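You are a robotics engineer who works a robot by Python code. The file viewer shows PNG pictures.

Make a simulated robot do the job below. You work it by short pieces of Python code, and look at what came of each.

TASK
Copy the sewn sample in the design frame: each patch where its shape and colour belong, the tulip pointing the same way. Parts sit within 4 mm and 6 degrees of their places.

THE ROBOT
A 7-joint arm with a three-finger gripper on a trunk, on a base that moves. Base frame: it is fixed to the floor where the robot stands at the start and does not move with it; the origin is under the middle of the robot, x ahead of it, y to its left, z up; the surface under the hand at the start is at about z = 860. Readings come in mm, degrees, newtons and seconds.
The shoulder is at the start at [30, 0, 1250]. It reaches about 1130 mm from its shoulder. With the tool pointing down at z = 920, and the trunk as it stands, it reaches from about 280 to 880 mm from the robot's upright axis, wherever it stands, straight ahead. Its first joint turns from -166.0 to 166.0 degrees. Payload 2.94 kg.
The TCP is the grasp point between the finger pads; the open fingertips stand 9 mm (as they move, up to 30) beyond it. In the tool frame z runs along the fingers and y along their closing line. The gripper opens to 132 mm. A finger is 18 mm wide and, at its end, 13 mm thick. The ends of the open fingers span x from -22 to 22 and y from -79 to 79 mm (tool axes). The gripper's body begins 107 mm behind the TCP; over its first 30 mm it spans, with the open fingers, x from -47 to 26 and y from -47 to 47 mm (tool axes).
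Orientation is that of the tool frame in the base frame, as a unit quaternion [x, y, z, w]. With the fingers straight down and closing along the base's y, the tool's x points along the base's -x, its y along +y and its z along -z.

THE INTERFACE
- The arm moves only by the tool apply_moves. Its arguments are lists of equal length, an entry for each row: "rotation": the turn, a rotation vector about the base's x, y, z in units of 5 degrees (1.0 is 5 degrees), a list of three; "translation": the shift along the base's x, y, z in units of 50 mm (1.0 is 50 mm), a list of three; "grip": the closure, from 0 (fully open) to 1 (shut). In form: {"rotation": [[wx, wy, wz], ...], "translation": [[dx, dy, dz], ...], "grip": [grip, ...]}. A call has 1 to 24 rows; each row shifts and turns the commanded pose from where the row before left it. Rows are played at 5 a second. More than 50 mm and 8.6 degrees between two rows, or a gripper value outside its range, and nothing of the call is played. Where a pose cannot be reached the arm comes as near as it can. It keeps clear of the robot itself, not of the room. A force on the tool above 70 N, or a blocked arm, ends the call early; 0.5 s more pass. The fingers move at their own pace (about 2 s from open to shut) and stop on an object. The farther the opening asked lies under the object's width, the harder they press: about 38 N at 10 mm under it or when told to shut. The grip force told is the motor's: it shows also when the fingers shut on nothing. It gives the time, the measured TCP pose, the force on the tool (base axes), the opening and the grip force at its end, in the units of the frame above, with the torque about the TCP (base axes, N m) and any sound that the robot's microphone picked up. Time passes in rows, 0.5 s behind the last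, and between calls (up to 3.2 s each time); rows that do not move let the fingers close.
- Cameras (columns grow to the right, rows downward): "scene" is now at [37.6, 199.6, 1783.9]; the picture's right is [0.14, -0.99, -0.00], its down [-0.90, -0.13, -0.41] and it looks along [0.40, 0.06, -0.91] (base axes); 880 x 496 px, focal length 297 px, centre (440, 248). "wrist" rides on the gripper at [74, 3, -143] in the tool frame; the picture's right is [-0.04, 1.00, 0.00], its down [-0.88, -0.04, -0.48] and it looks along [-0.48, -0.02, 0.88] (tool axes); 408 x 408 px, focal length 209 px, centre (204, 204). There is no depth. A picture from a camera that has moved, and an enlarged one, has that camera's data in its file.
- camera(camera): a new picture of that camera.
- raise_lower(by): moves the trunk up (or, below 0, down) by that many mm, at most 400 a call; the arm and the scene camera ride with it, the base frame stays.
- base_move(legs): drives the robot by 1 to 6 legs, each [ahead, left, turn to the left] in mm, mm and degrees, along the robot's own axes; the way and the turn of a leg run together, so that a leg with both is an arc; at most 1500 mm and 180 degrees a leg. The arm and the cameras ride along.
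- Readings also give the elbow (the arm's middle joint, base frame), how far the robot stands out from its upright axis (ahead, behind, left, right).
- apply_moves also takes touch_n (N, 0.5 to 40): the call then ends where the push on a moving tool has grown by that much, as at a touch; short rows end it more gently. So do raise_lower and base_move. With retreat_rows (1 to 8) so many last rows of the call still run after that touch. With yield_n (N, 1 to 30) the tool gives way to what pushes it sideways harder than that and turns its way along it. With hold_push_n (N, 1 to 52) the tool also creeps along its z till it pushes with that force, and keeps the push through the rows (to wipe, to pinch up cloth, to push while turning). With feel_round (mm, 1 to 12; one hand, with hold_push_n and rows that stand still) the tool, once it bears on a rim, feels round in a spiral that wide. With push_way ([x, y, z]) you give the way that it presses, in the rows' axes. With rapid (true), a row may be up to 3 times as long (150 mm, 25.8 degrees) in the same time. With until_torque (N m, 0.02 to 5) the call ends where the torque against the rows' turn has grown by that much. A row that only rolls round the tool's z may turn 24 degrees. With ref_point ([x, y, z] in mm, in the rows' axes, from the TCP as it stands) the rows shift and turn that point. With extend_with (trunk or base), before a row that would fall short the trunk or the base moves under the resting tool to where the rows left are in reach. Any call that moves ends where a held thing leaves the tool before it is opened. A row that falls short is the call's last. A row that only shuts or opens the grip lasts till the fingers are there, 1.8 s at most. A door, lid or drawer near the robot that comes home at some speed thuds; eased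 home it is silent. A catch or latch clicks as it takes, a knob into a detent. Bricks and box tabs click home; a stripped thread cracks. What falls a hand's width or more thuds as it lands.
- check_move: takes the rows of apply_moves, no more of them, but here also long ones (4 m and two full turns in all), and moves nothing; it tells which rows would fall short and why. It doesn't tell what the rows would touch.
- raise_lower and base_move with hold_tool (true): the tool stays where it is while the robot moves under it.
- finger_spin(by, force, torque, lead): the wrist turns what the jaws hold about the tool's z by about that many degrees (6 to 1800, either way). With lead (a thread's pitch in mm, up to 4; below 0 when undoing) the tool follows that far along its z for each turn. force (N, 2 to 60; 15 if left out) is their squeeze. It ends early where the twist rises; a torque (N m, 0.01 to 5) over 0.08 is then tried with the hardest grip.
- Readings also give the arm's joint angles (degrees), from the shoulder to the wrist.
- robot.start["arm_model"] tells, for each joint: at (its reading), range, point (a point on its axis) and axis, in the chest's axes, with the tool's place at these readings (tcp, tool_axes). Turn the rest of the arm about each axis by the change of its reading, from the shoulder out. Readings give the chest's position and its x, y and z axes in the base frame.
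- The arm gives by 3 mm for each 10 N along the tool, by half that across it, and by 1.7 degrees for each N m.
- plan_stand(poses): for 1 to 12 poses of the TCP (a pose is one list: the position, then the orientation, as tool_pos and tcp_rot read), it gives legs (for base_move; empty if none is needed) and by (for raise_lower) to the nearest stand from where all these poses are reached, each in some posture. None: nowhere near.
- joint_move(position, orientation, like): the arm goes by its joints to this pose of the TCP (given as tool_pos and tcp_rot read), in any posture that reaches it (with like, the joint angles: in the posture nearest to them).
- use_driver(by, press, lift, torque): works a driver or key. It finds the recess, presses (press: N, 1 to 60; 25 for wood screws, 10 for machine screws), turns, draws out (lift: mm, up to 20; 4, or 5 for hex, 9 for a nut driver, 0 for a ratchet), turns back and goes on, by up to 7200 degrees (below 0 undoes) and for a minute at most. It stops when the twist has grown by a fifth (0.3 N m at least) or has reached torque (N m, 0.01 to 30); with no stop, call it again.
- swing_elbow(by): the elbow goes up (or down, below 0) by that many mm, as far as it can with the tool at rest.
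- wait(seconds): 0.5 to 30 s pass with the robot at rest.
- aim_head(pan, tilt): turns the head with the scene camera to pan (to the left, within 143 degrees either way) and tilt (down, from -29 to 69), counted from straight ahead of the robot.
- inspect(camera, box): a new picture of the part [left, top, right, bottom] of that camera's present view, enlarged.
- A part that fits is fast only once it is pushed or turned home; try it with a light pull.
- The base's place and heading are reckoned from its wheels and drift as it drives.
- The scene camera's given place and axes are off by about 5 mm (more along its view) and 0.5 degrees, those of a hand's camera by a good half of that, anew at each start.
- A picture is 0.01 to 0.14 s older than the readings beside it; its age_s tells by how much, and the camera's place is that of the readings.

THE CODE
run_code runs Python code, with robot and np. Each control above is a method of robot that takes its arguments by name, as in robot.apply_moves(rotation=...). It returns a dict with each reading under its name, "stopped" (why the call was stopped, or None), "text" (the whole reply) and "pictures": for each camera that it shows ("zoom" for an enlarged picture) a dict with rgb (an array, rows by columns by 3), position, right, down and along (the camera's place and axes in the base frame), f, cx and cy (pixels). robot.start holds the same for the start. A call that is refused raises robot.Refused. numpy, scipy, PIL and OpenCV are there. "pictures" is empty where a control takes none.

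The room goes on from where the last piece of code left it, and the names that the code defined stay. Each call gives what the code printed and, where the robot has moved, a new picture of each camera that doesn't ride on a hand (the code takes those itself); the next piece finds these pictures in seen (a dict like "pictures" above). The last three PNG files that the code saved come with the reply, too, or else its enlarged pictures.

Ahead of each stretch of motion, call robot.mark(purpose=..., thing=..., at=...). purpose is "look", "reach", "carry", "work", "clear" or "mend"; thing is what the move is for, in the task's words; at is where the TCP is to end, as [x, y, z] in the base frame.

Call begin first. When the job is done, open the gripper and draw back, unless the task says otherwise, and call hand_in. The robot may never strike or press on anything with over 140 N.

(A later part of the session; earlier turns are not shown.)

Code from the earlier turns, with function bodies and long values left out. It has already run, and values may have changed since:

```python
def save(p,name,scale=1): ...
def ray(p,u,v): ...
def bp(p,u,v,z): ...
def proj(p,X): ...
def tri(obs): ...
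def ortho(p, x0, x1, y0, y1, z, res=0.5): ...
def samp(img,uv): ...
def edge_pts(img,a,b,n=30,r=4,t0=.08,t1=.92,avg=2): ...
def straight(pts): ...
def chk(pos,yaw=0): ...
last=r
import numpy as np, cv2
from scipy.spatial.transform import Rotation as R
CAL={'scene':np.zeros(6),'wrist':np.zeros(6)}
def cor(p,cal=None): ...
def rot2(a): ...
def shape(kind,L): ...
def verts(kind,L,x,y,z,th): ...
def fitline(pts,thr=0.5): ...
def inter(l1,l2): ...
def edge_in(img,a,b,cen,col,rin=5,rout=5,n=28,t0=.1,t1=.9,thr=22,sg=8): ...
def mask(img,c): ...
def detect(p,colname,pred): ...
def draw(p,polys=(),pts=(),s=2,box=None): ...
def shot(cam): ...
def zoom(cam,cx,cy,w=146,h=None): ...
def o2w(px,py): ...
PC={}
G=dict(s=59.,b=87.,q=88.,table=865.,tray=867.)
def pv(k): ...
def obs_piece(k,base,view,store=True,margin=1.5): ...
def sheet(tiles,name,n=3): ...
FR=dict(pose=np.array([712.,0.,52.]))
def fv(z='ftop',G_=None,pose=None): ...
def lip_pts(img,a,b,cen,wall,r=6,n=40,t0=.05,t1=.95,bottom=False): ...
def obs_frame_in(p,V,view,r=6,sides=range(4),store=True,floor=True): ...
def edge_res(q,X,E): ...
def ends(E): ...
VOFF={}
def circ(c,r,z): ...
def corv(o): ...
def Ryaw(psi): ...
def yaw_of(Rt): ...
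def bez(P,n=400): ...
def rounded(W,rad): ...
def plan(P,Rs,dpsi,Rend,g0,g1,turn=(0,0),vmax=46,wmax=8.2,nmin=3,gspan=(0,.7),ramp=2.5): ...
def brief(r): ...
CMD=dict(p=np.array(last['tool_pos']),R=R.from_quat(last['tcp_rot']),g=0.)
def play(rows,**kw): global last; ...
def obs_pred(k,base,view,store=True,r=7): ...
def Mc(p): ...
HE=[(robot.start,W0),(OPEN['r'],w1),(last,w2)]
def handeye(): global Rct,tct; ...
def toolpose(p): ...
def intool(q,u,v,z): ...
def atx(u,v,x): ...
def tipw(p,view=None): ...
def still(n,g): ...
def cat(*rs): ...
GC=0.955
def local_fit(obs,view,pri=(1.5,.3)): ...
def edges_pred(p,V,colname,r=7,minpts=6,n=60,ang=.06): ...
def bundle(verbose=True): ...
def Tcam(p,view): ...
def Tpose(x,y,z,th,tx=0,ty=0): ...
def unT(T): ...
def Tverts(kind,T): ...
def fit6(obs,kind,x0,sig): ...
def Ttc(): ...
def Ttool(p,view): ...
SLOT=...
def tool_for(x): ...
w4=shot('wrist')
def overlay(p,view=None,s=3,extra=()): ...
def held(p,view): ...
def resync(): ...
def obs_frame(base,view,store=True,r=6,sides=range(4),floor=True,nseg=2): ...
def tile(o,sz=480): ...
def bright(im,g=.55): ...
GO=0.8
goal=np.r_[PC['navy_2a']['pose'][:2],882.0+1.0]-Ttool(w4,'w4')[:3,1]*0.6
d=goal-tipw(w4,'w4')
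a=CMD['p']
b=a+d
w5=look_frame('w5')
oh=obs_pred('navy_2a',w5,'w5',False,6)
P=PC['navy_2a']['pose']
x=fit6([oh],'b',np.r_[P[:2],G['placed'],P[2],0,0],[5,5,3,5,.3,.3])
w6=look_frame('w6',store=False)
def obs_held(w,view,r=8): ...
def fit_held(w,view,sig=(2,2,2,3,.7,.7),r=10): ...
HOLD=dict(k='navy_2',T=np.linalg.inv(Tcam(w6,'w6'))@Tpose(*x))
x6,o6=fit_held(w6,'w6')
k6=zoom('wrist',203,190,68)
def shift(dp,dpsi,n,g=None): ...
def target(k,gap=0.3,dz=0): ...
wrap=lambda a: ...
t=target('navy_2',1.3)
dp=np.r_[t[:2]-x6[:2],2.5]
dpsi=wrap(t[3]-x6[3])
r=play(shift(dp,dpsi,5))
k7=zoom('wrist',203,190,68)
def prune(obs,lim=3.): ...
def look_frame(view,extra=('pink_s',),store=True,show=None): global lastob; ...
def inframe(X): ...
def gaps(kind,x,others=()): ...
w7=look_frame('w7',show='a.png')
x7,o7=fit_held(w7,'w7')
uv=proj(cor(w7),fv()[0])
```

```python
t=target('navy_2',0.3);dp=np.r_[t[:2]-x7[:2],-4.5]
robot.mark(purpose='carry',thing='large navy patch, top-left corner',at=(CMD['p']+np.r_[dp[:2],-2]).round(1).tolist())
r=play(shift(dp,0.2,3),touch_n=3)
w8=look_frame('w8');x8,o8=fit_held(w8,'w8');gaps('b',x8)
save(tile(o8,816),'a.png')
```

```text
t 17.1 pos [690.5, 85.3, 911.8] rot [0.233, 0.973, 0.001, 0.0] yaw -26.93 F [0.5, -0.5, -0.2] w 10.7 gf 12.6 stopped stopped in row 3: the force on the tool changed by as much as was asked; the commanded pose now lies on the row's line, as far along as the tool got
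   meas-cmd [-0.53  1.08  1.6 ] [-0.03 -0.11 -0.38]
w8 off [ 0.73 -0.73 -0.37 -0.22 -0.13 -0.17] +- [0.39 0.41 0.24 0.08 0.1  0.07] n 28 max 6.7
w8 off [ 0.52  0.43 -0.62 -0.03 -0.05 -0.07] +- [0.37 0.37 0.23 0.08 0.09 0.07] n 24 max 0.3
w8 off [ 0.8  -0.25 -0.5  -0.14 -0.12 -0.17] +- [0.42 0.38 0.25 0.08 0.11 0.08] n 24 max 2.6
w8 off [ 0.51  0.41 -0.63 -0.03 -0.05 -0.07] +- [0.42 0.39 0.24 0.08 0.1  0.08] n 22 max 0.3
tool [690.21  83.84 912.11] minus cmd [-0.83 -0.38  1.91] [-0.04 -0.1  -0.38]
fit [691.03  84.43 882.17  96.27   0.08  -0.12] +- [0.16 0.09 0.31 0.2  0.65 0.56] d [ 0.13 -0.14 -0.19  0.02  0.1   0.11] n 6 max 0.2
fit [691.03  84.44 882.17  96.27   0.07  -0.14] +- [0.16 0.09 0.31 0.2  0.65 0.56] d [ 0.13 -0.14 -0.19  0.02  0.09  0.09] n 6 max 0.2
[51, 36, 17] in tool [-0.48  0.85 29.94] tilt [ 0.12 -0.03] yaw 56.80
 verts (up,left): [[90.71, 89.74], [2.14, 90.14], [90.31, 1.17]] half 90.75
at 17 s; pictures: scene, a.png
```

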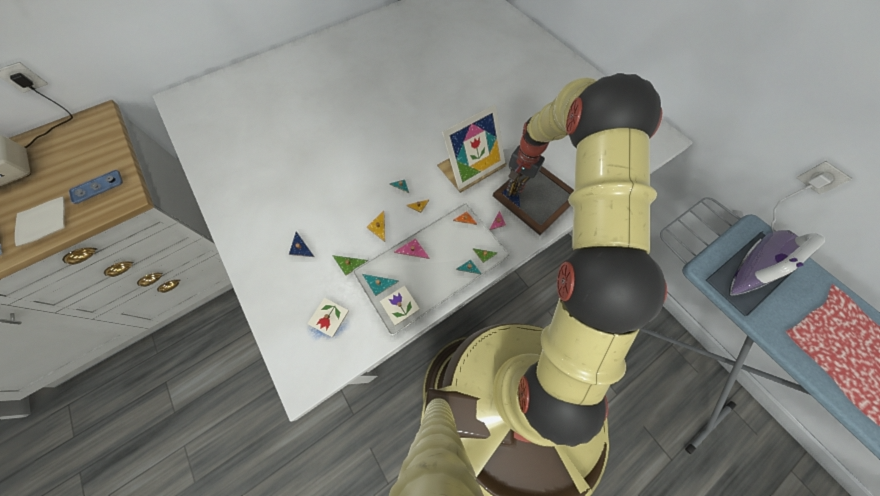

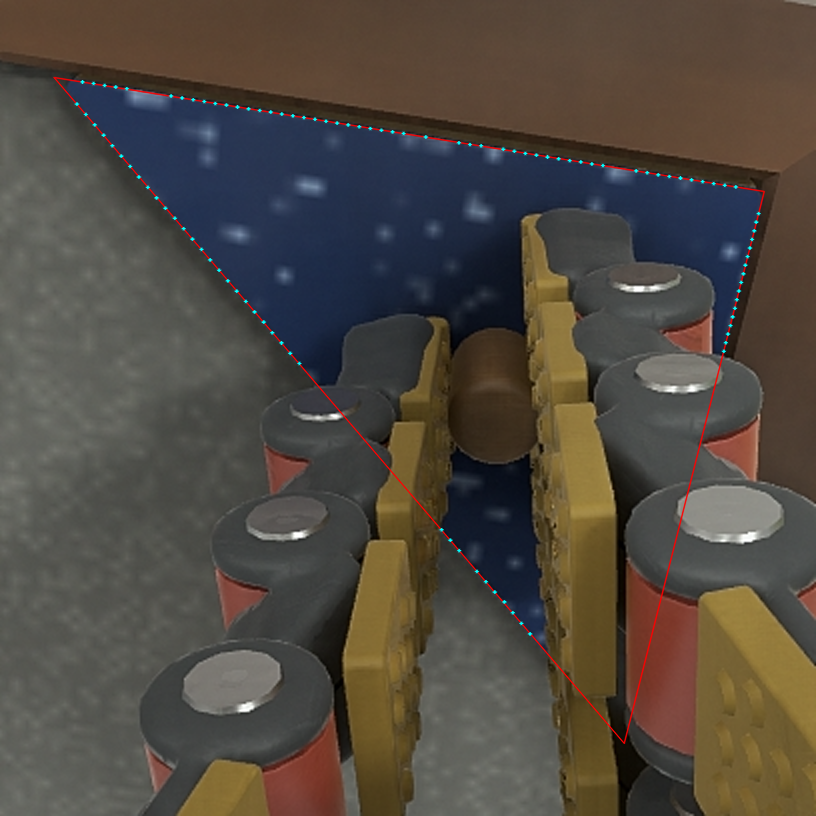

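```python
def resync_line(dp,dpsi,z):
    back=np.clip((CMD['p'][2]-z)/dp[2],0,1)
    CMD['p']=CMD['p']-back*np.array(dp);CMD['R']=R.from_euler('z',-back*dpsi,degrees=True)*CMD['R']
resync_line(dp,0.2,912.1);print(CMD['p'])
PC['navy_2a']['gone']=True
PLACED=[]
def set_placed(k,x):
    PC[k+'@']=dict(PC[k],on='placed',pose=np.array(x)[[0,1,3]],gone=False);PLACED.append(k+'@')
set_placed('navy_2',x8)
VIA=np.array([565,275.])
def travel(a,b,zc,via=None,r0=35,r1=30):
    L=np.linalg.norm(a[:2]-b[:2])
    if via is None:
        rr=min(110,L*.48);return rounded([a,np.r_[a[:2],zc],np.r_[b[:2],zc],b],[(r0,rr),(rr,r1)])
    l1,l2=np.linalg.norm(a[:2]-via),np.linalg.norm(b[:2]-via);ra,rb=min(110,l1*.45),min(110,l2*.45)
    return rounded([a,np.r_[a[:2],zc],np.r_[via,zc],np.r_[b[:2],zc],b],[(r0,ra),(l1-ra-1,l2-rb-1),(rb,r1)])
def release_and_reach(k,psi,name,prev,via=None,hover=25,zc=975):
    a=CMD['p'].copy();b=np.r_[PC[k]['pose'][:2],G[PC[k]['on']]+30.3+hover]
    rows=plan(travel(a,b,zc,via),CMD['R'],psi-CMD['psi'],Ryaw(psi),GO,GO,turn=(25,8),vmax=48,ramp=2.2)
    c=robot.check_move(**rows)['text'];print(len(rows['grip']),c);assert 'every row' in c
    robot.mark(purpose='clear',thing=prev,at=np.r_[a[:2],a[2]+30].round(1).tolist())
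    r=play(still(1,GO));assert r['gripper_width']>22
    robot.mark(purpose='reach',thing=name,at=(b-[0,0,hover]).round(1).tolist())
    r=play(rows);CMD['psi']=psi;return r
CMD['psi']=yaw_of(CMD['R'])
r=release_and_reach('navy_1',92,'second large navy patch','large navy patch in the top-left corner',VIA)
w9=shot('wrist');s9=shot('scene');HE.append((r,w9))
save(overlay(w9,None,2.5),'a.png')
fs=zoom('scene',536,197);save(overlay(fs,None,1.5),'b.png')
```

```text
[691.11  83.96 912.1 ]
20 every row is in reach
t 17.8 pos [690.1, 85.5, 911.5] rot [0.233, 0.973, 0.001, -0.001] yaw -26.93 F [1.0, -0.1, 0.2] w 26.1 gf 0.0 stopped None
   meas-cmd [-1.01  1.54 -0.6 ] [-0.   0.  -0.3]
t 22.3 pos [382.3, 784.9, 923.6] rot [0.72, -0.694, -0.004, 0.0] yaw 92.11 F [-0.3, 0.9, -0.4] w 26.1 gf 0.0 stopped None
   meas-cmd [-2.41 -0.08  0.13] [0.32 0.33 0.11]
at 22 s; pictures: scene, a.png, b.png
```

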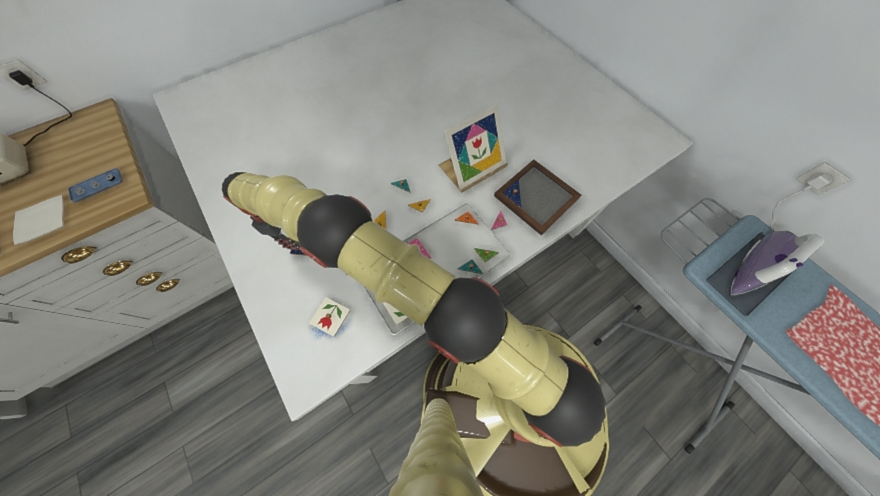

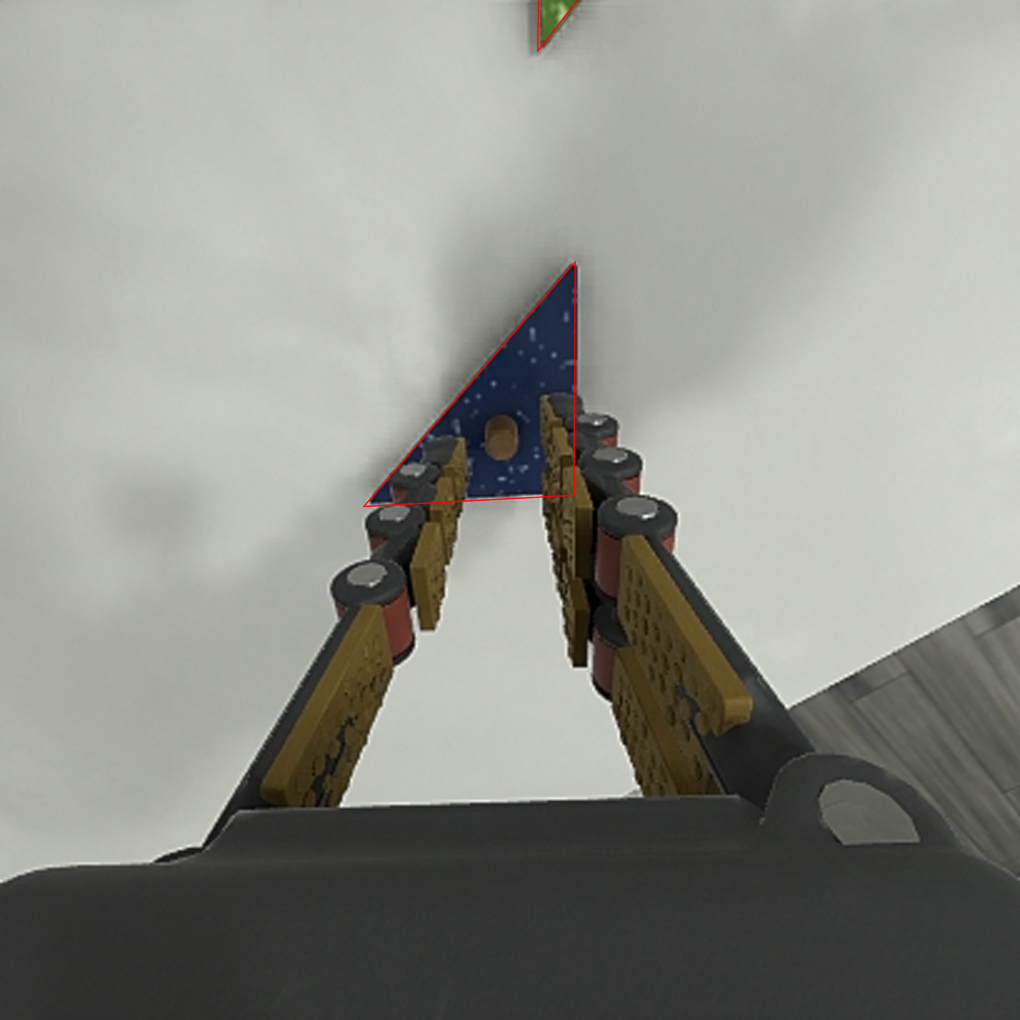

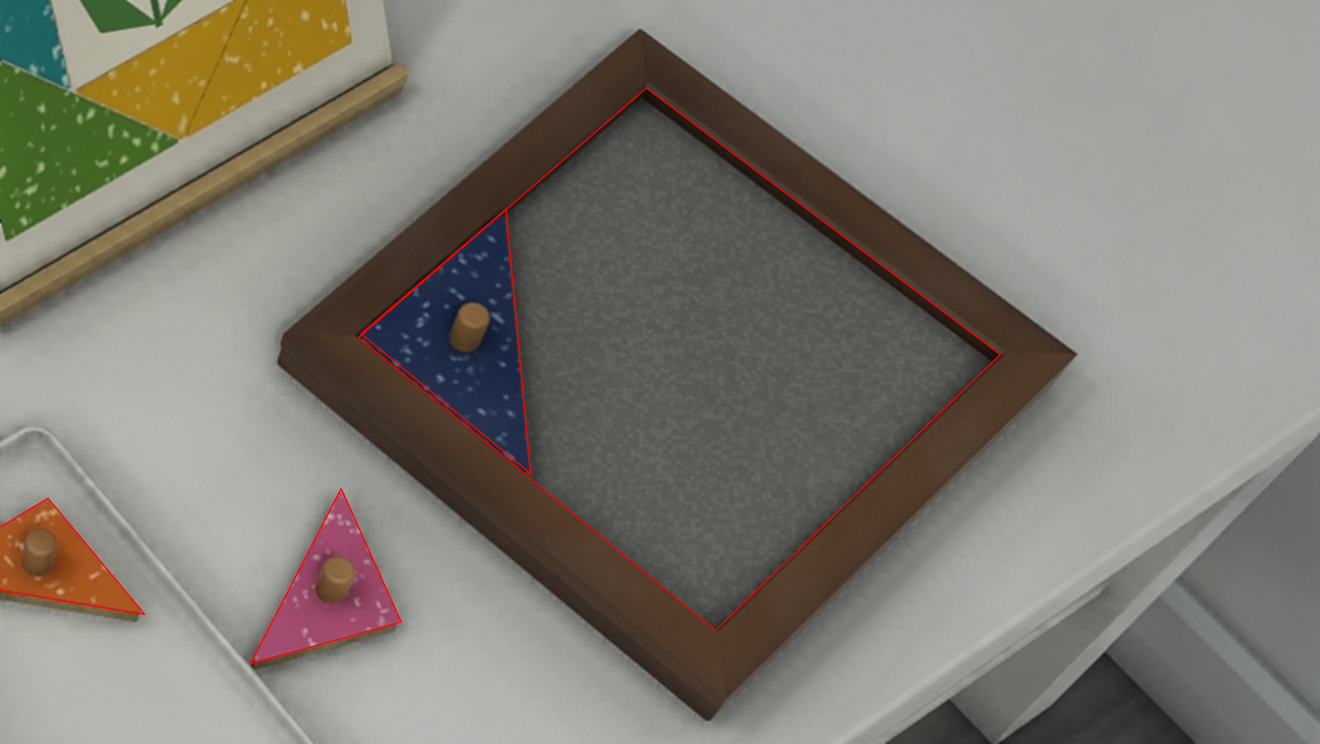

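```python
import time; t0=time.time()
def scene_update(s,view,refs=('pink_s','orange_s','teal_s1','tulip'),store=True):
    ob=[obs_pred(k,s,view,store,5) for k in refs];local_fit(ob,view,(.3,.05))
    of=obs_frame(s,view,store,4);local_fit(ob+of,view,(.3,.05));prune(of,1.5)
    op=[obs_pred(k,s,view,store,4) for k in PLACED]
    return of,op
of,op=scene_update(s9,'s9')
o9=obs_pred('navy_1',w9,'w9',True,10)
bundle();print(time.time()-t0,VOFF['w9'],PC['navy_2@']['pose'])
P=PC['navy_2@']['pose'];gaps('b',np.r_[P[:2],G['placed'],P[2]])
KNOB=np.array([-0.3,0.85,30.3])
def grasp_delta(k,w,view):
    o=obs_pred(k,w,view,False,10);P=PC[k]['pose']
    x=fit6([o],PC[k]['kind'],np.r_[P[:2],G[PC[k]['on']],P[2],0,0],[2,2,.7,1,.15,.15])
    T=Ttool(w,view);d=x[:3]-(T[:3,:3]@KNOB+T[:3,3]);print('delta',d,'tool-cmd',T[:3,3]-CMD['p']);return d,x,o
d,x9,o=grasp_delta('navy_1',w9,'w9')
sheet([tile(o,640),tile(of[0],640),tile(op[0],640)],'a.png')
```

```text
s9 off [-0.04 -0.1   0.05 -0.    0.   -0.  ] +- [0.28 0.27 0.14 0.01 0.02 0.01] n 26 max 0.7
s9 off [ 0.   -0.1   0.08 -0.   -0.    0.01] +- [0.26 0.27 0.13 0.01 0.01 0.01] n 38 max 5.8
rms 0.37 worst [(1.1, 'green_s', 's1'), (1.7, 'orange_s', 'w2'), (1.7, 'teal_s1', 'w2'), (1.8, 'frame', 'w5')]
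scene [ 0.83 -0.18 -0.8  -0.46  0.22  0.11] +- [0.97 1.57 3.13 0.05 0.05 0.07]
wrist [1.37 1.41 4.66 0.04 0.13 0.27] +- [0.33 1.59 2.92 0.05 0.06 0.07]
frame [700.34  -0.97  51.57] +- [0.58 0.53 0.08]
{'s': (62.17, 0.09), 'b': (88.55, 0.13), 'q': (89.32, 0.13), 'table': (868.18, 3.33), 'tray': (872.21, 3.33), 'fi': (181.46, 0.27), 'ftop': (880.65, 3.33), 'ffloor': (874.32, 3.33), 'placed': (882.54, 3.34)}
14.194915771484375 [-0.26  0.4  -0.26 -0.03 -0.03  0.03] [690.17  84.92  96.49]
 verts (up,left): [[90.53, 90.82], [1.98, 90.95], [90.4, 2.28]] half 90.73
fit [384.16 784.45 868.13 137.79  -0.    -0.  ] +- [0.09 0.14 0.32 0.11 0.15 0.15] d [-0.03 -0.01 -0.05  0.04 -0.   -0.  ] n 6 max 0.2
delta [  1.96  -0.75 -26.02] tool-cmd [-1.47 -0.18  0.97]
at 22 s; pictures: a.png
```

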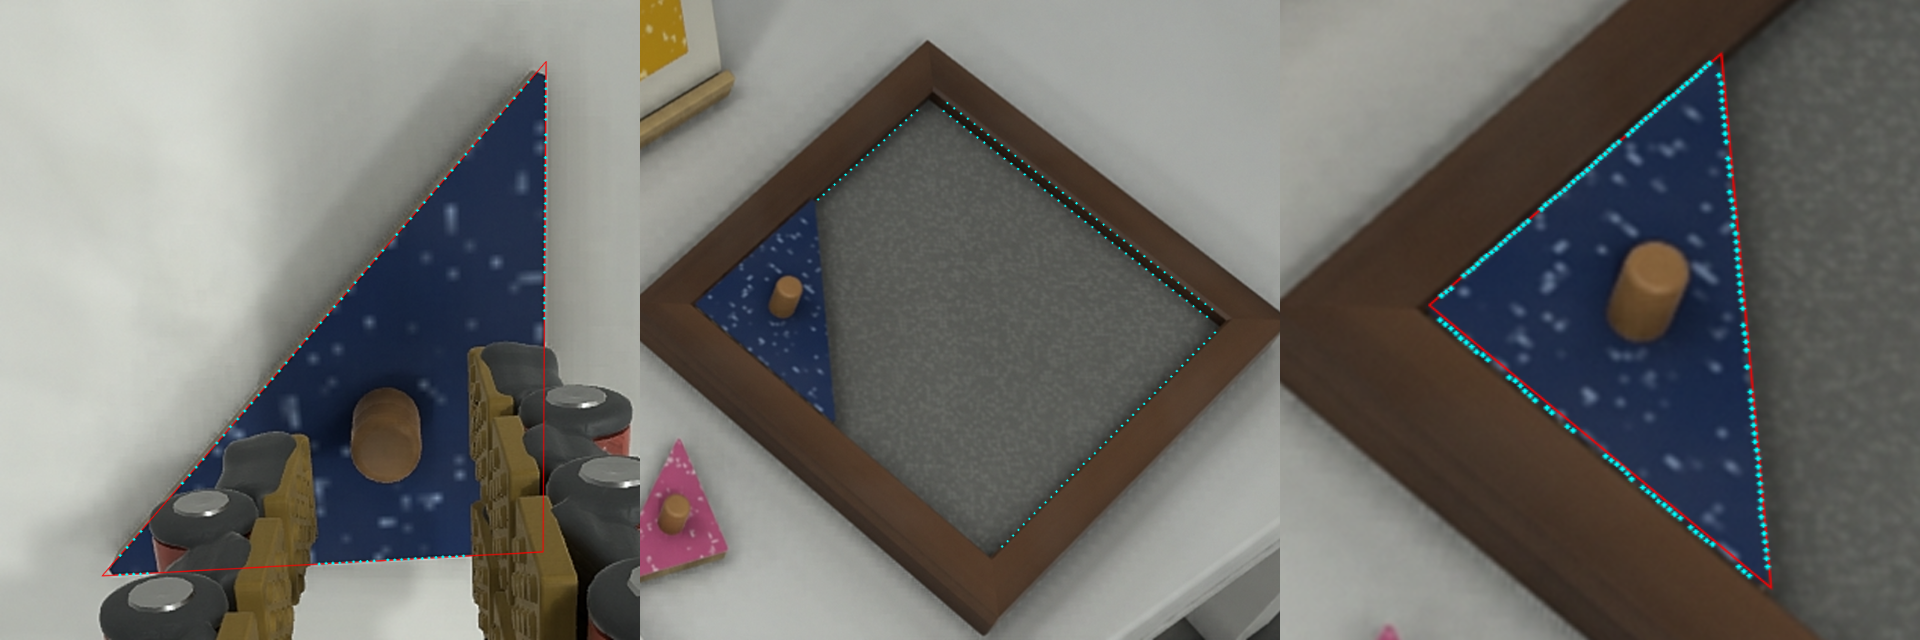

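```python
op[0]['E'][0]=np.zeros((0,2))
GC=1.0
def grasp(k,name,d,x,view,prevview):
    global HOLD
    a=CMD['p'].copy();b=a+d
    robot.mark(purpose='reach',thing=name,at=b.round(1).tolist())
    r=play(cat(plan(bez([a,b+[0,0,15],b]),CMD['R'],0,CMD['R'],GO,GO,vmax=12,ramp=1.5),still(1,GC)))
    w=shot('wrist');HE.append((r,w));PC[k]['gone']=True
    T=Ttool(w,view);x=x.copy();x[:3]=T[:3,:3]@KNOB+T[:3,3]
    HOLD=dict(k=k,T=np.linalg.inv(Tcam(w,view))@Tpose(*x))
    x,o=fit_held(w,view,sig=(.25,.25,1.5,3,.4,.4),r=14)
    save(np.hstack([tile(o,816),cv2.resize(bright(zoom('wrist',203,190,68)['rgb']),(816,816))]),'a.png')
    return w,x
w10,x10=grasp('navy_1','second large navy patch',d,x9,'w10','w9')
```

```text
t 24.4 pos [386.0, 783.6, 896.3] rot [0.721, -0.693, -0.002, 0.0] yaw 92.27 F [-1.0, 0.5, 3.1] w 10.4 gf 31.6 stopped None
   meas-cmd [-0.67 -0.63 -1.15] [0.16 0.16 0.27]
fit [383.89 785.06 868.64 137.75   0.1    0.01] +- [0.1  0.12 0.34 0.12 0.39 0.31] d [ 0.11  0.04  2.11 -0.04  0.11  0.01] n 6 max 0.3
fit [383.87 785.04 868.65 137.74   0.1    0.  ] +- [0.1  0.12 0.35 0.12 0.39 0.31] d [ 0.1   0.03  2.13 -0.04  0.1   0.01] n 6 max 0.3
[32, 56, 19] in tool [-0.33  0.76 28.17] tilt [-0.   0.2] yaw 134.38
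at 24 s; pictures: scene, a.png
```

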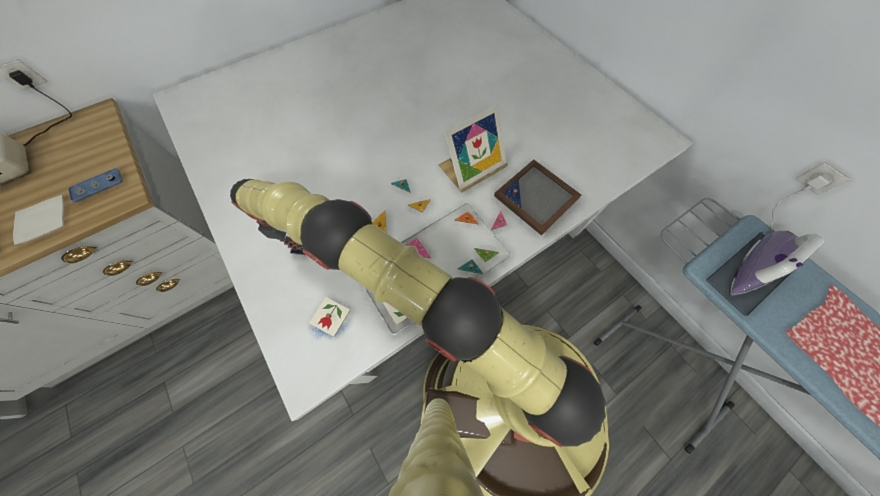

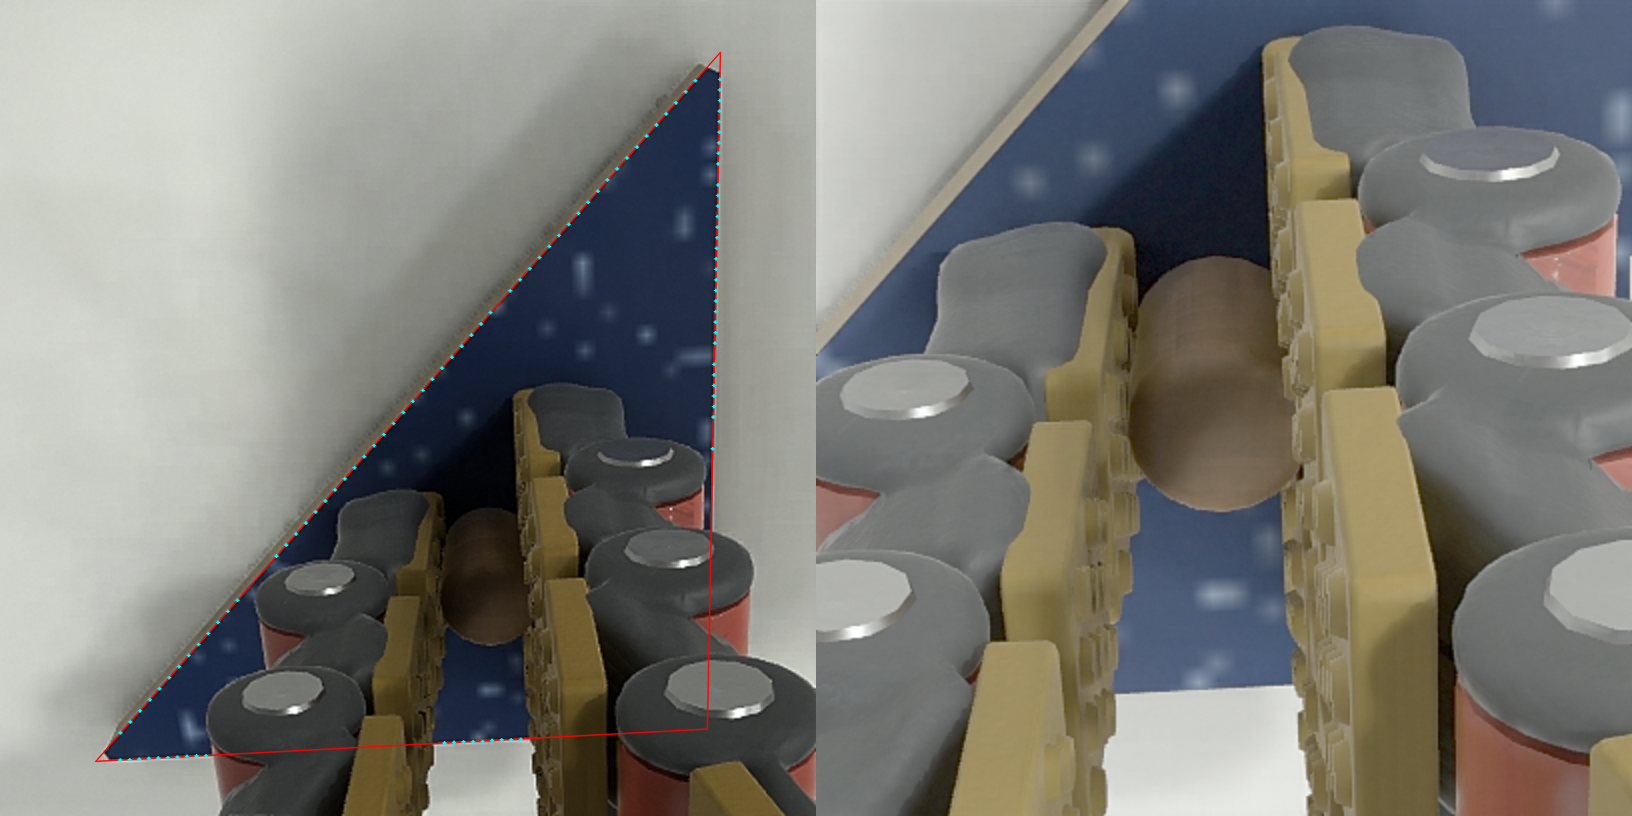

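```python
def carry(k,name,off,dz,via=None,zc=958,gap=0.3):
    t=target(k,gap,dz);t[:2]+=rot2(FR['pose'][2])@np.array(off,float)
    Tg=tool_for(t);psi=yaw_of(R.from_matrix(Tg[:3,:3]));Rg=Ryaw(psi)
    b=t[:3]-Rg.apply((Ttc()@HOLD['T'])[:3,3]);a=CMD['p'].copy()
    psi=PSI[k]+wrap(psi-PSI[k])
    rows=plan(travel(a,b,zc,via,32,28),CMD['R'],psi-CMD['psi'],Rg,GC,GC,turn=(35,28),vmax=44,ramp=3)
    n=len(rows['grip']);print('rows',n,'to',b,psi)
    if n>24:
        rows=plan(travel(a,b,zc,via,32,28),CMD['R'],psi-CMD['psi'],Rg,GC,GC,turn=(35,28),vmax=60,wmax=8.2*n/21,ramp=3,nmin=24)
        assert len(rows['grip'])<=24
    c=robot.check_move(**rows)['text'];assert 'every row' in c,c
    robot.mark(purpose='carry',thing=name,at=tool_for(target(k,gap))[:3,3].round(1).tolist())
    r=play(rows,**({'rapid':True} if n>24 else {}));CMD['psi']=psi;return r
PSI={'navy_1':-39}
r=carry('navy_1','second large navy patch, to the top-right corner of the design frame',(-6,4),4,VIA)
assert not r['stopped']
HS=(.25,.25,1.,3,.5,.5)
w11=look_frame('w11',extra=PLACED,show='a.png');x11,o11=fit_held(w11,'w11',HS);gaps('b',x11,PLACED)
save(overlay(w11,'w11',2.5,[held(w11,'w11')]),'b.png')
```

```text
rows 25 to [778.33   6.29 914.71] -39.045828316141865
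t 29.7 pos [778.8, 6.2, 916.3] rot [0.334, 0.943, 0.003, 0.002] yaw -39.01 F [-0.3, -0.3, 0.4] w 10.4 gf 37.7 stopped None
   meas-cmd [ 0.47 -0.09  1.59] [ 0.25 -0.33  0.04]
w11 off [-0.02 -0.24 -0.27 -0.05 -0.05 -0.02] +- [0.78 0.65 0.47 0.2  0.2  0.14] n 14 max 1.7
w11 off [-0.03 -0.22 -0.28 -0.05 -0.05 -0.02] +- [0.79 0.66 0.46 0.19 0.2  0.14] n 14 max 1.6
tool [777.94   5.61 915.62] minus cmd [-0.39 -0.68  0.91] [ 0.13 -0.3   0.09]
fit [778.81   6.09 887.65   6.63   0.03  -0.28] +- [0.11 0.11 0.36 0.13 0.43 0.4 ] d [-0.    0.04  0.2  -0.03  0.06 -0.11] n 6 max 0.2
fit [778.81   6.09 887.65   6.63   0.03  -0.28] +- [0.11 0.11 0.36 0.13 0.43 0.4 ] d [-0.01  0.04  0.2  -0.02  0.06 -0.11] n 6 max 0.2
[32, 57, 19] in tool [-0.3   0.78 27.97] tilt [0.05 0.09] yaw 134.40
 verts (up,left): [[83.85, -86.57], [83.76, 1.98], [-4.69, -86.66]] half 90.73
  gap to navy_2@ [ 4.91 67.36]
at 30 s; pictures: scene, a.png, b.png
```

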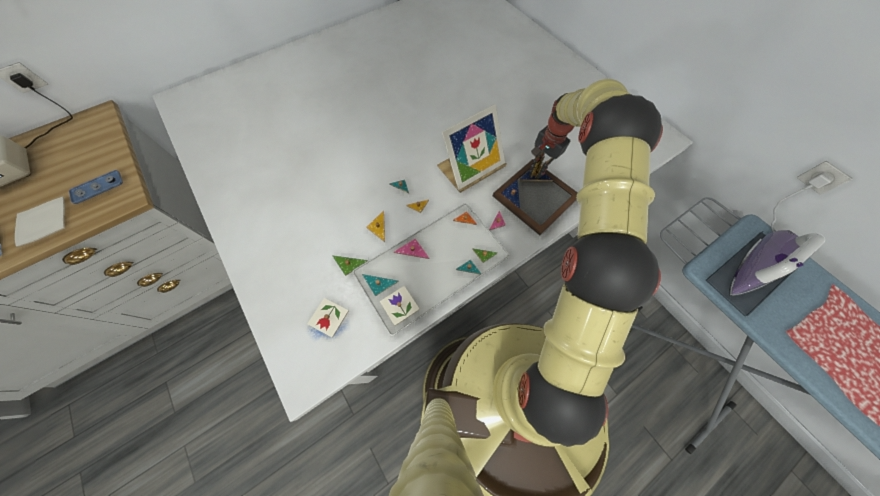

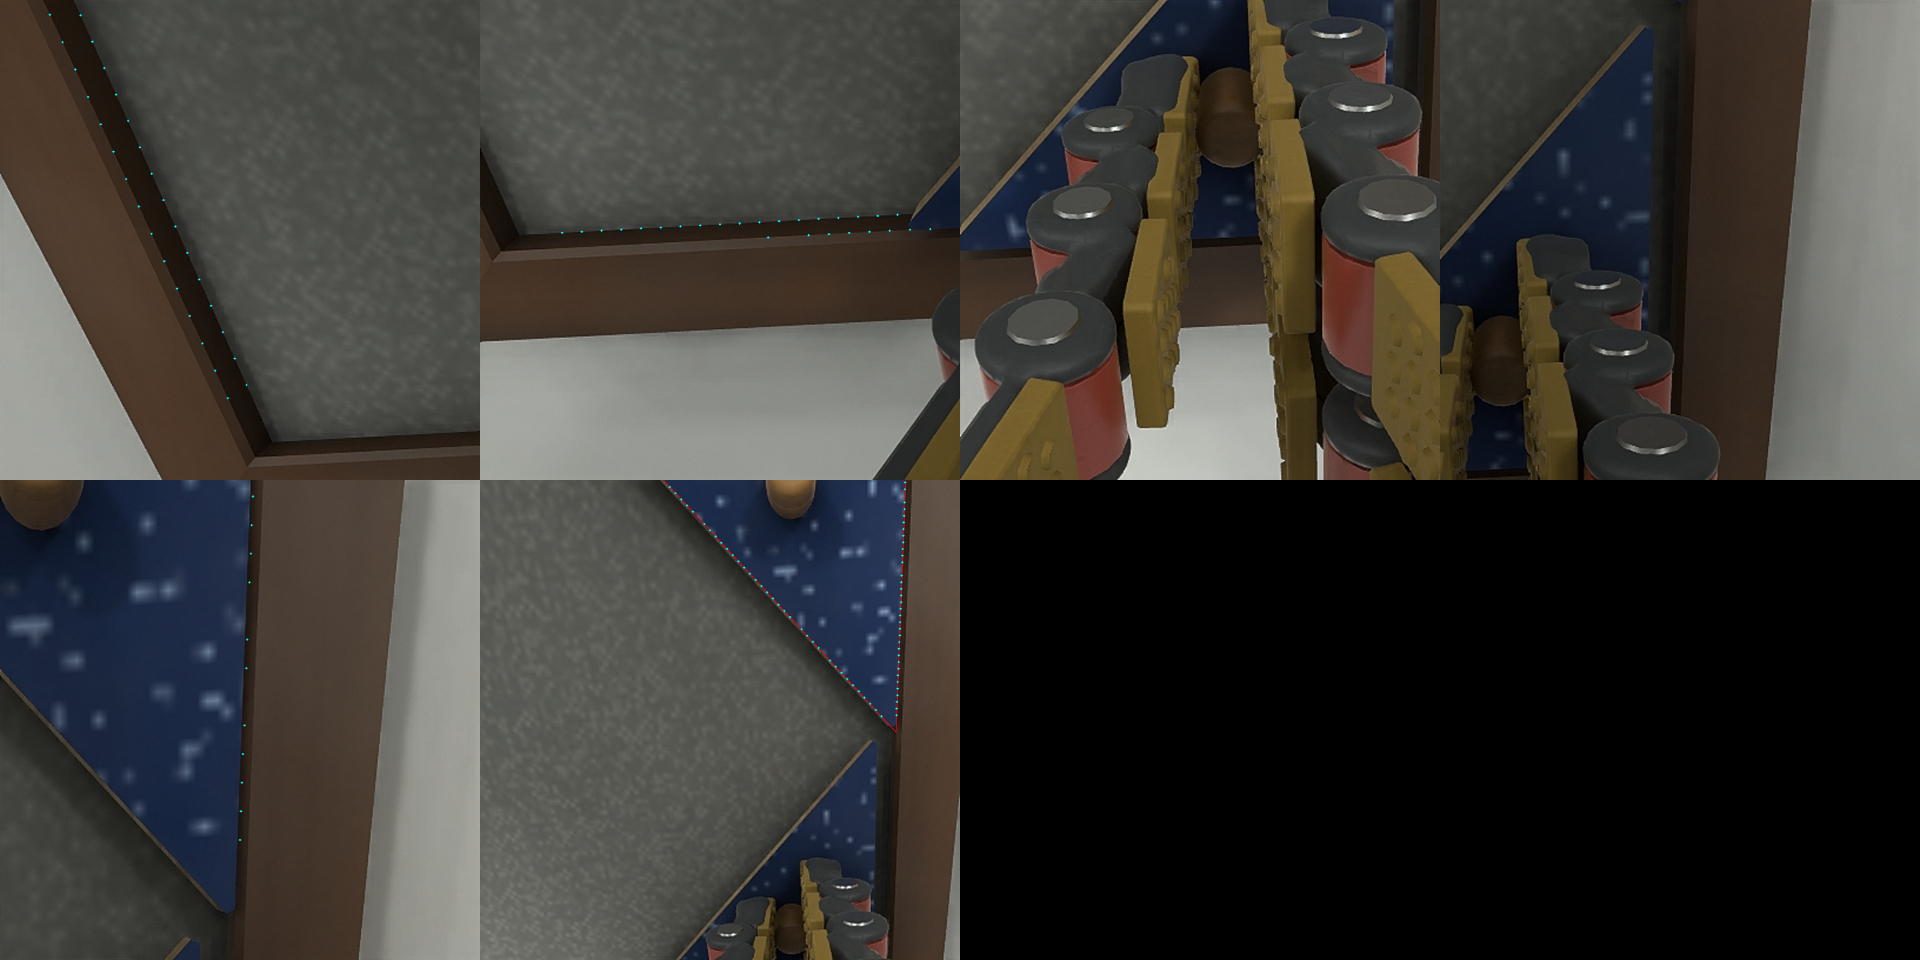

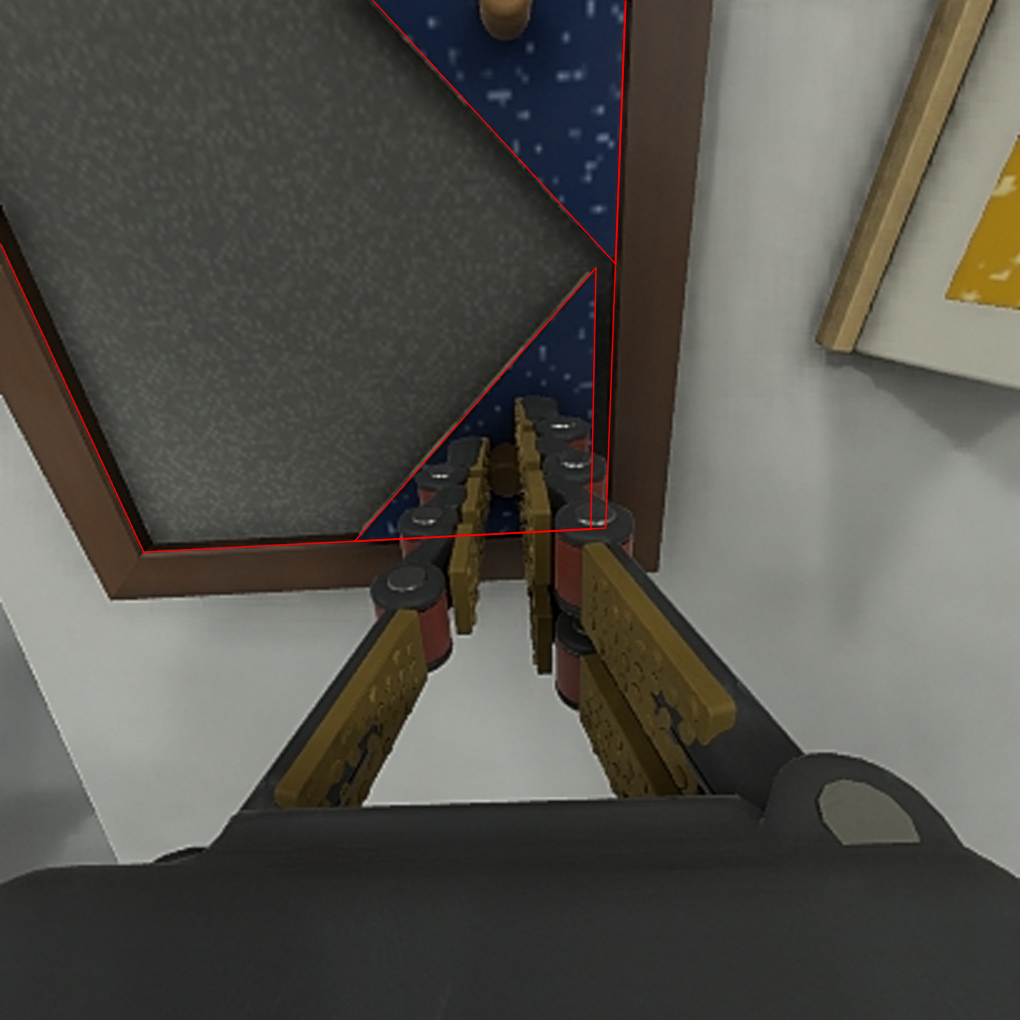

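```python
def seat(k,x,gap=0.3,press=0.6,t=None,tn=8):
    t=target(k,gap) if t is None else t;dp=t[:3]-x[:3]-[0,0,press];dpsi=wrap(t[3]-x[3]);print('seat',dp,dpsi)
    rows=cat(shift(dp+[0,0,2.0],dpsi,3),shift([0,0,-2.0],0,1))
    r=play(rows,touch_n=tn);CMD['psi']+=dpsi
    if r['stopped']:resync();CMD['psi']+=wrap(yaw_of(CMD['R'])-CMD['psi'])
    return r
r=seat('navy_1',x11)
w12=look_frame('w12',extra=PLACED);x12,o12=fit_held(w12,'w12',HS);gaps('b',x12,PLACED)
save(bright(zoom('wrist',195,165,150)['rgb'],.7),'a.png',2.5)
```

```text
seat [ 7.11  2.8  -5.71] -0.06219253824679072
t 30.7 pos [786.0, 7.4, 909.5] rot [0.333, 0.943, 0.002, 0.001] yaw -38.90 F [-1.8, 0.6, 4.0] w 10.4 gf 38.0 stopped None
   meas-cmd [ 0.56 -1.69  0.5 ] [ 0.18 -0.18  0.21]
w12 off [ 0.11 -0.33 -0.88 -0.08 -0.11  0.05] +- [0.76 0.7  0.5  0.21 0.2  0.14] n 14 max 6.5
w12 off [ 0.11 -0.12 -1.01 -0.02 -0.05 -0.03] +- [0.75 0.69 0.5  0.21 0.2  0.14] n 12 max 0.3
w12 off [ 0.07 -0.24 -1.01 -0.04 -0.04 -0.05] +- [0.75 0.68 0.48 0.2  0.2  0.15] n 14 max 1.7
tool [784.87   7.91 910.32] minus cmd [-0.57 -1.18  1.32] [ 0.12 -0.15  0.16]
fit [785.64   8.41 882.49   6.61   0.01  -0.16] +- [0.11 0.11 0.36 0.13 0.42 0.4 ] d [-0.02  0.02  0.14 -0.04 -0.   -0.03] n 6 max 0.2
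fit [785.64   8.41 882.49   6.61   0.02  -0.17] +- [0.11 0.11 0.36 0.13 0.42 0.4 ] d [-0.02  0.02  0.14 -0.04  0.   -0.04] n 6 max 0.2
[33, 59, 19] in tool [-0.27  0.79 27.84] tilt [0.08 0.06] yaw 134.44
 verts (up,left): [[89.9, -90.49], [89.85, -1.94], [1.35, -90.54]] half 90.73
  gap to navy_2@ [ 3.37 65.85]
at 31 s; pictures: scene, a.png
```

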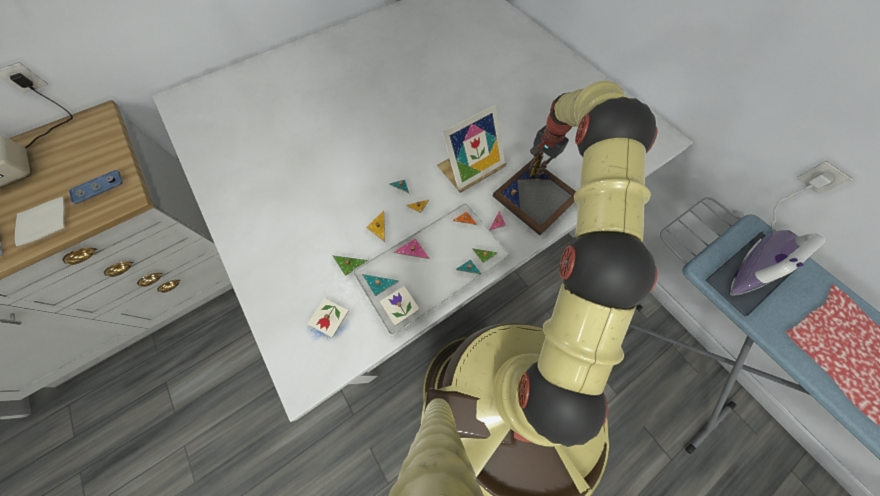

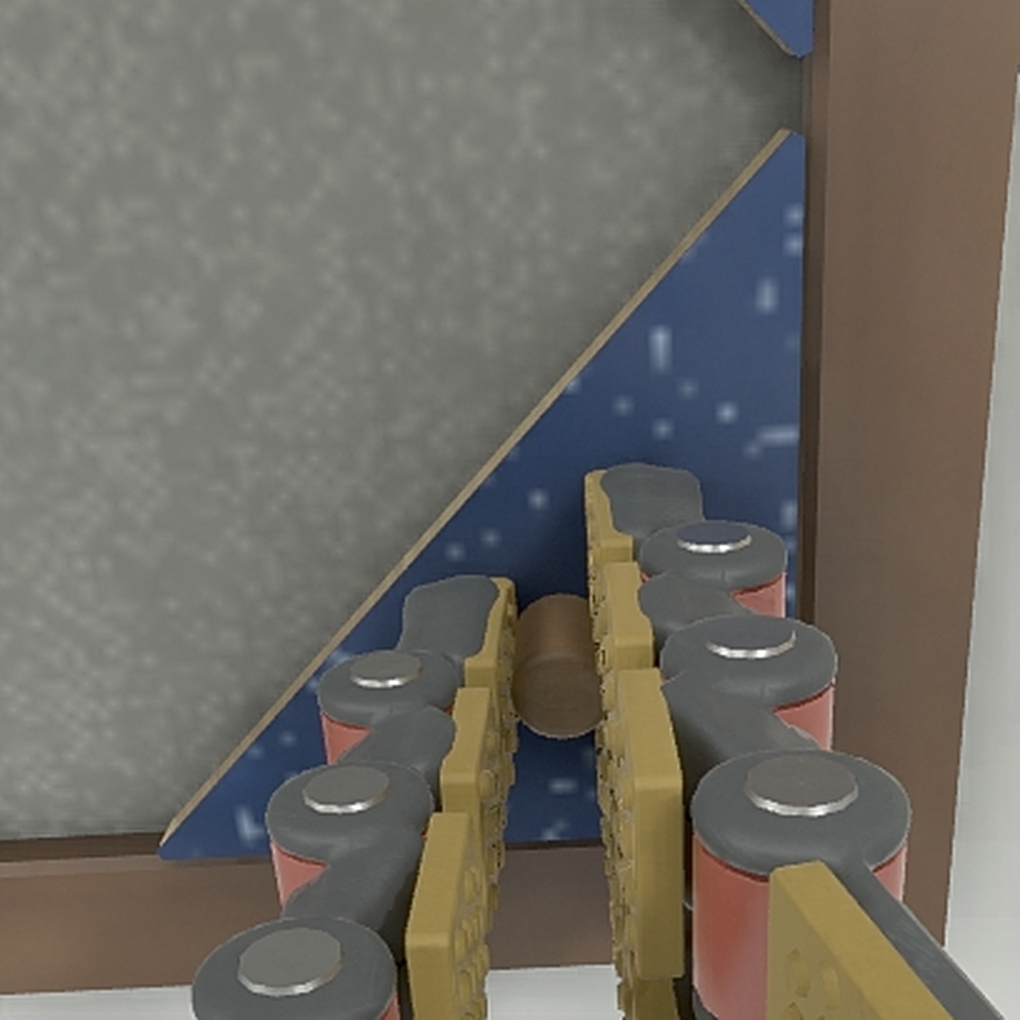

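```python
def release_and_reach(k,psi,name,prev,via=None,hover=25,zc=968):
    un=float(np.clip(last['wrist_force'][2]*0.3,0,2));un=un if un>.6 else 0
    a=CMD['p']+[0,0,un];b=np.r_[PC[k]['pose'][:2],G[PC[k]['on']]+KNOB[2]+hover]
    rows=plan(travel(a,b,zc,via),CMD['R'],psi-CMD['psi'],Ryaw(psi),GO,GO,turn=(25,8),vmax=48,ramp=2.2)
    assert len(rows['grip'])<=24,len(rows['grip'])
    c=robot.check_move(**rows)['text'];print(len(rows['grip']),c);assert 'every row' in c
    robot.mark(purpose='clear',thing=prev,at=np.r_[a[:2],a[2]+30].round(1).tolist())
    r=play(cat(shift([0,0,un],0,1),still(1,GO)) if un else still(1,GO));assert r['gripper_width']>22
    robot.mark(purpose='reach',thing=name,at=(b-[0,0,hover]).round(1).tolist())
    r=play(rows);CMD['psi']=psi;return r
set_placed('navy_1',x12);KNOB[2]=30.6
r=release_and_reach('green_b',24,'large green patch','large navy patch in the top-right corner',np.array([560,290.]))
w13=shot('wrist');s13=shot('scene');HE.append((r,w13))
save(overlay(w13,None,2.5),'a.png')
fs=zoom('scene',536,197);save(overlay(fs,None,1.5),'b.png')
```

```text
19 every row is in reach
t 31.6 pos [783.7, 6.7, 910.2] rot [0.335, 0.942, 0.002, 0.001] yaw -39.15 F [-1.1, 0.2, 4.3] w 25.6 gf 0.1 stopped None
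   meas-cmd [-1.74 -2.39  0.  ] [ 0.18 -0.18 -0.05]
t 35.8 pos [349.0, 607.8, 924.6] rot [-0.205, 0.979, -0.002, 0.0] yaw 23.65 F [-0.6, -0.2, -0.8] w 26.0 gf 0.1 stopped None
   meas-cmd [-1.32  1.21  0.82] [-0.22 -0.05 -0.35]
at 36 s; pictures: scene, a.png, b.png
```

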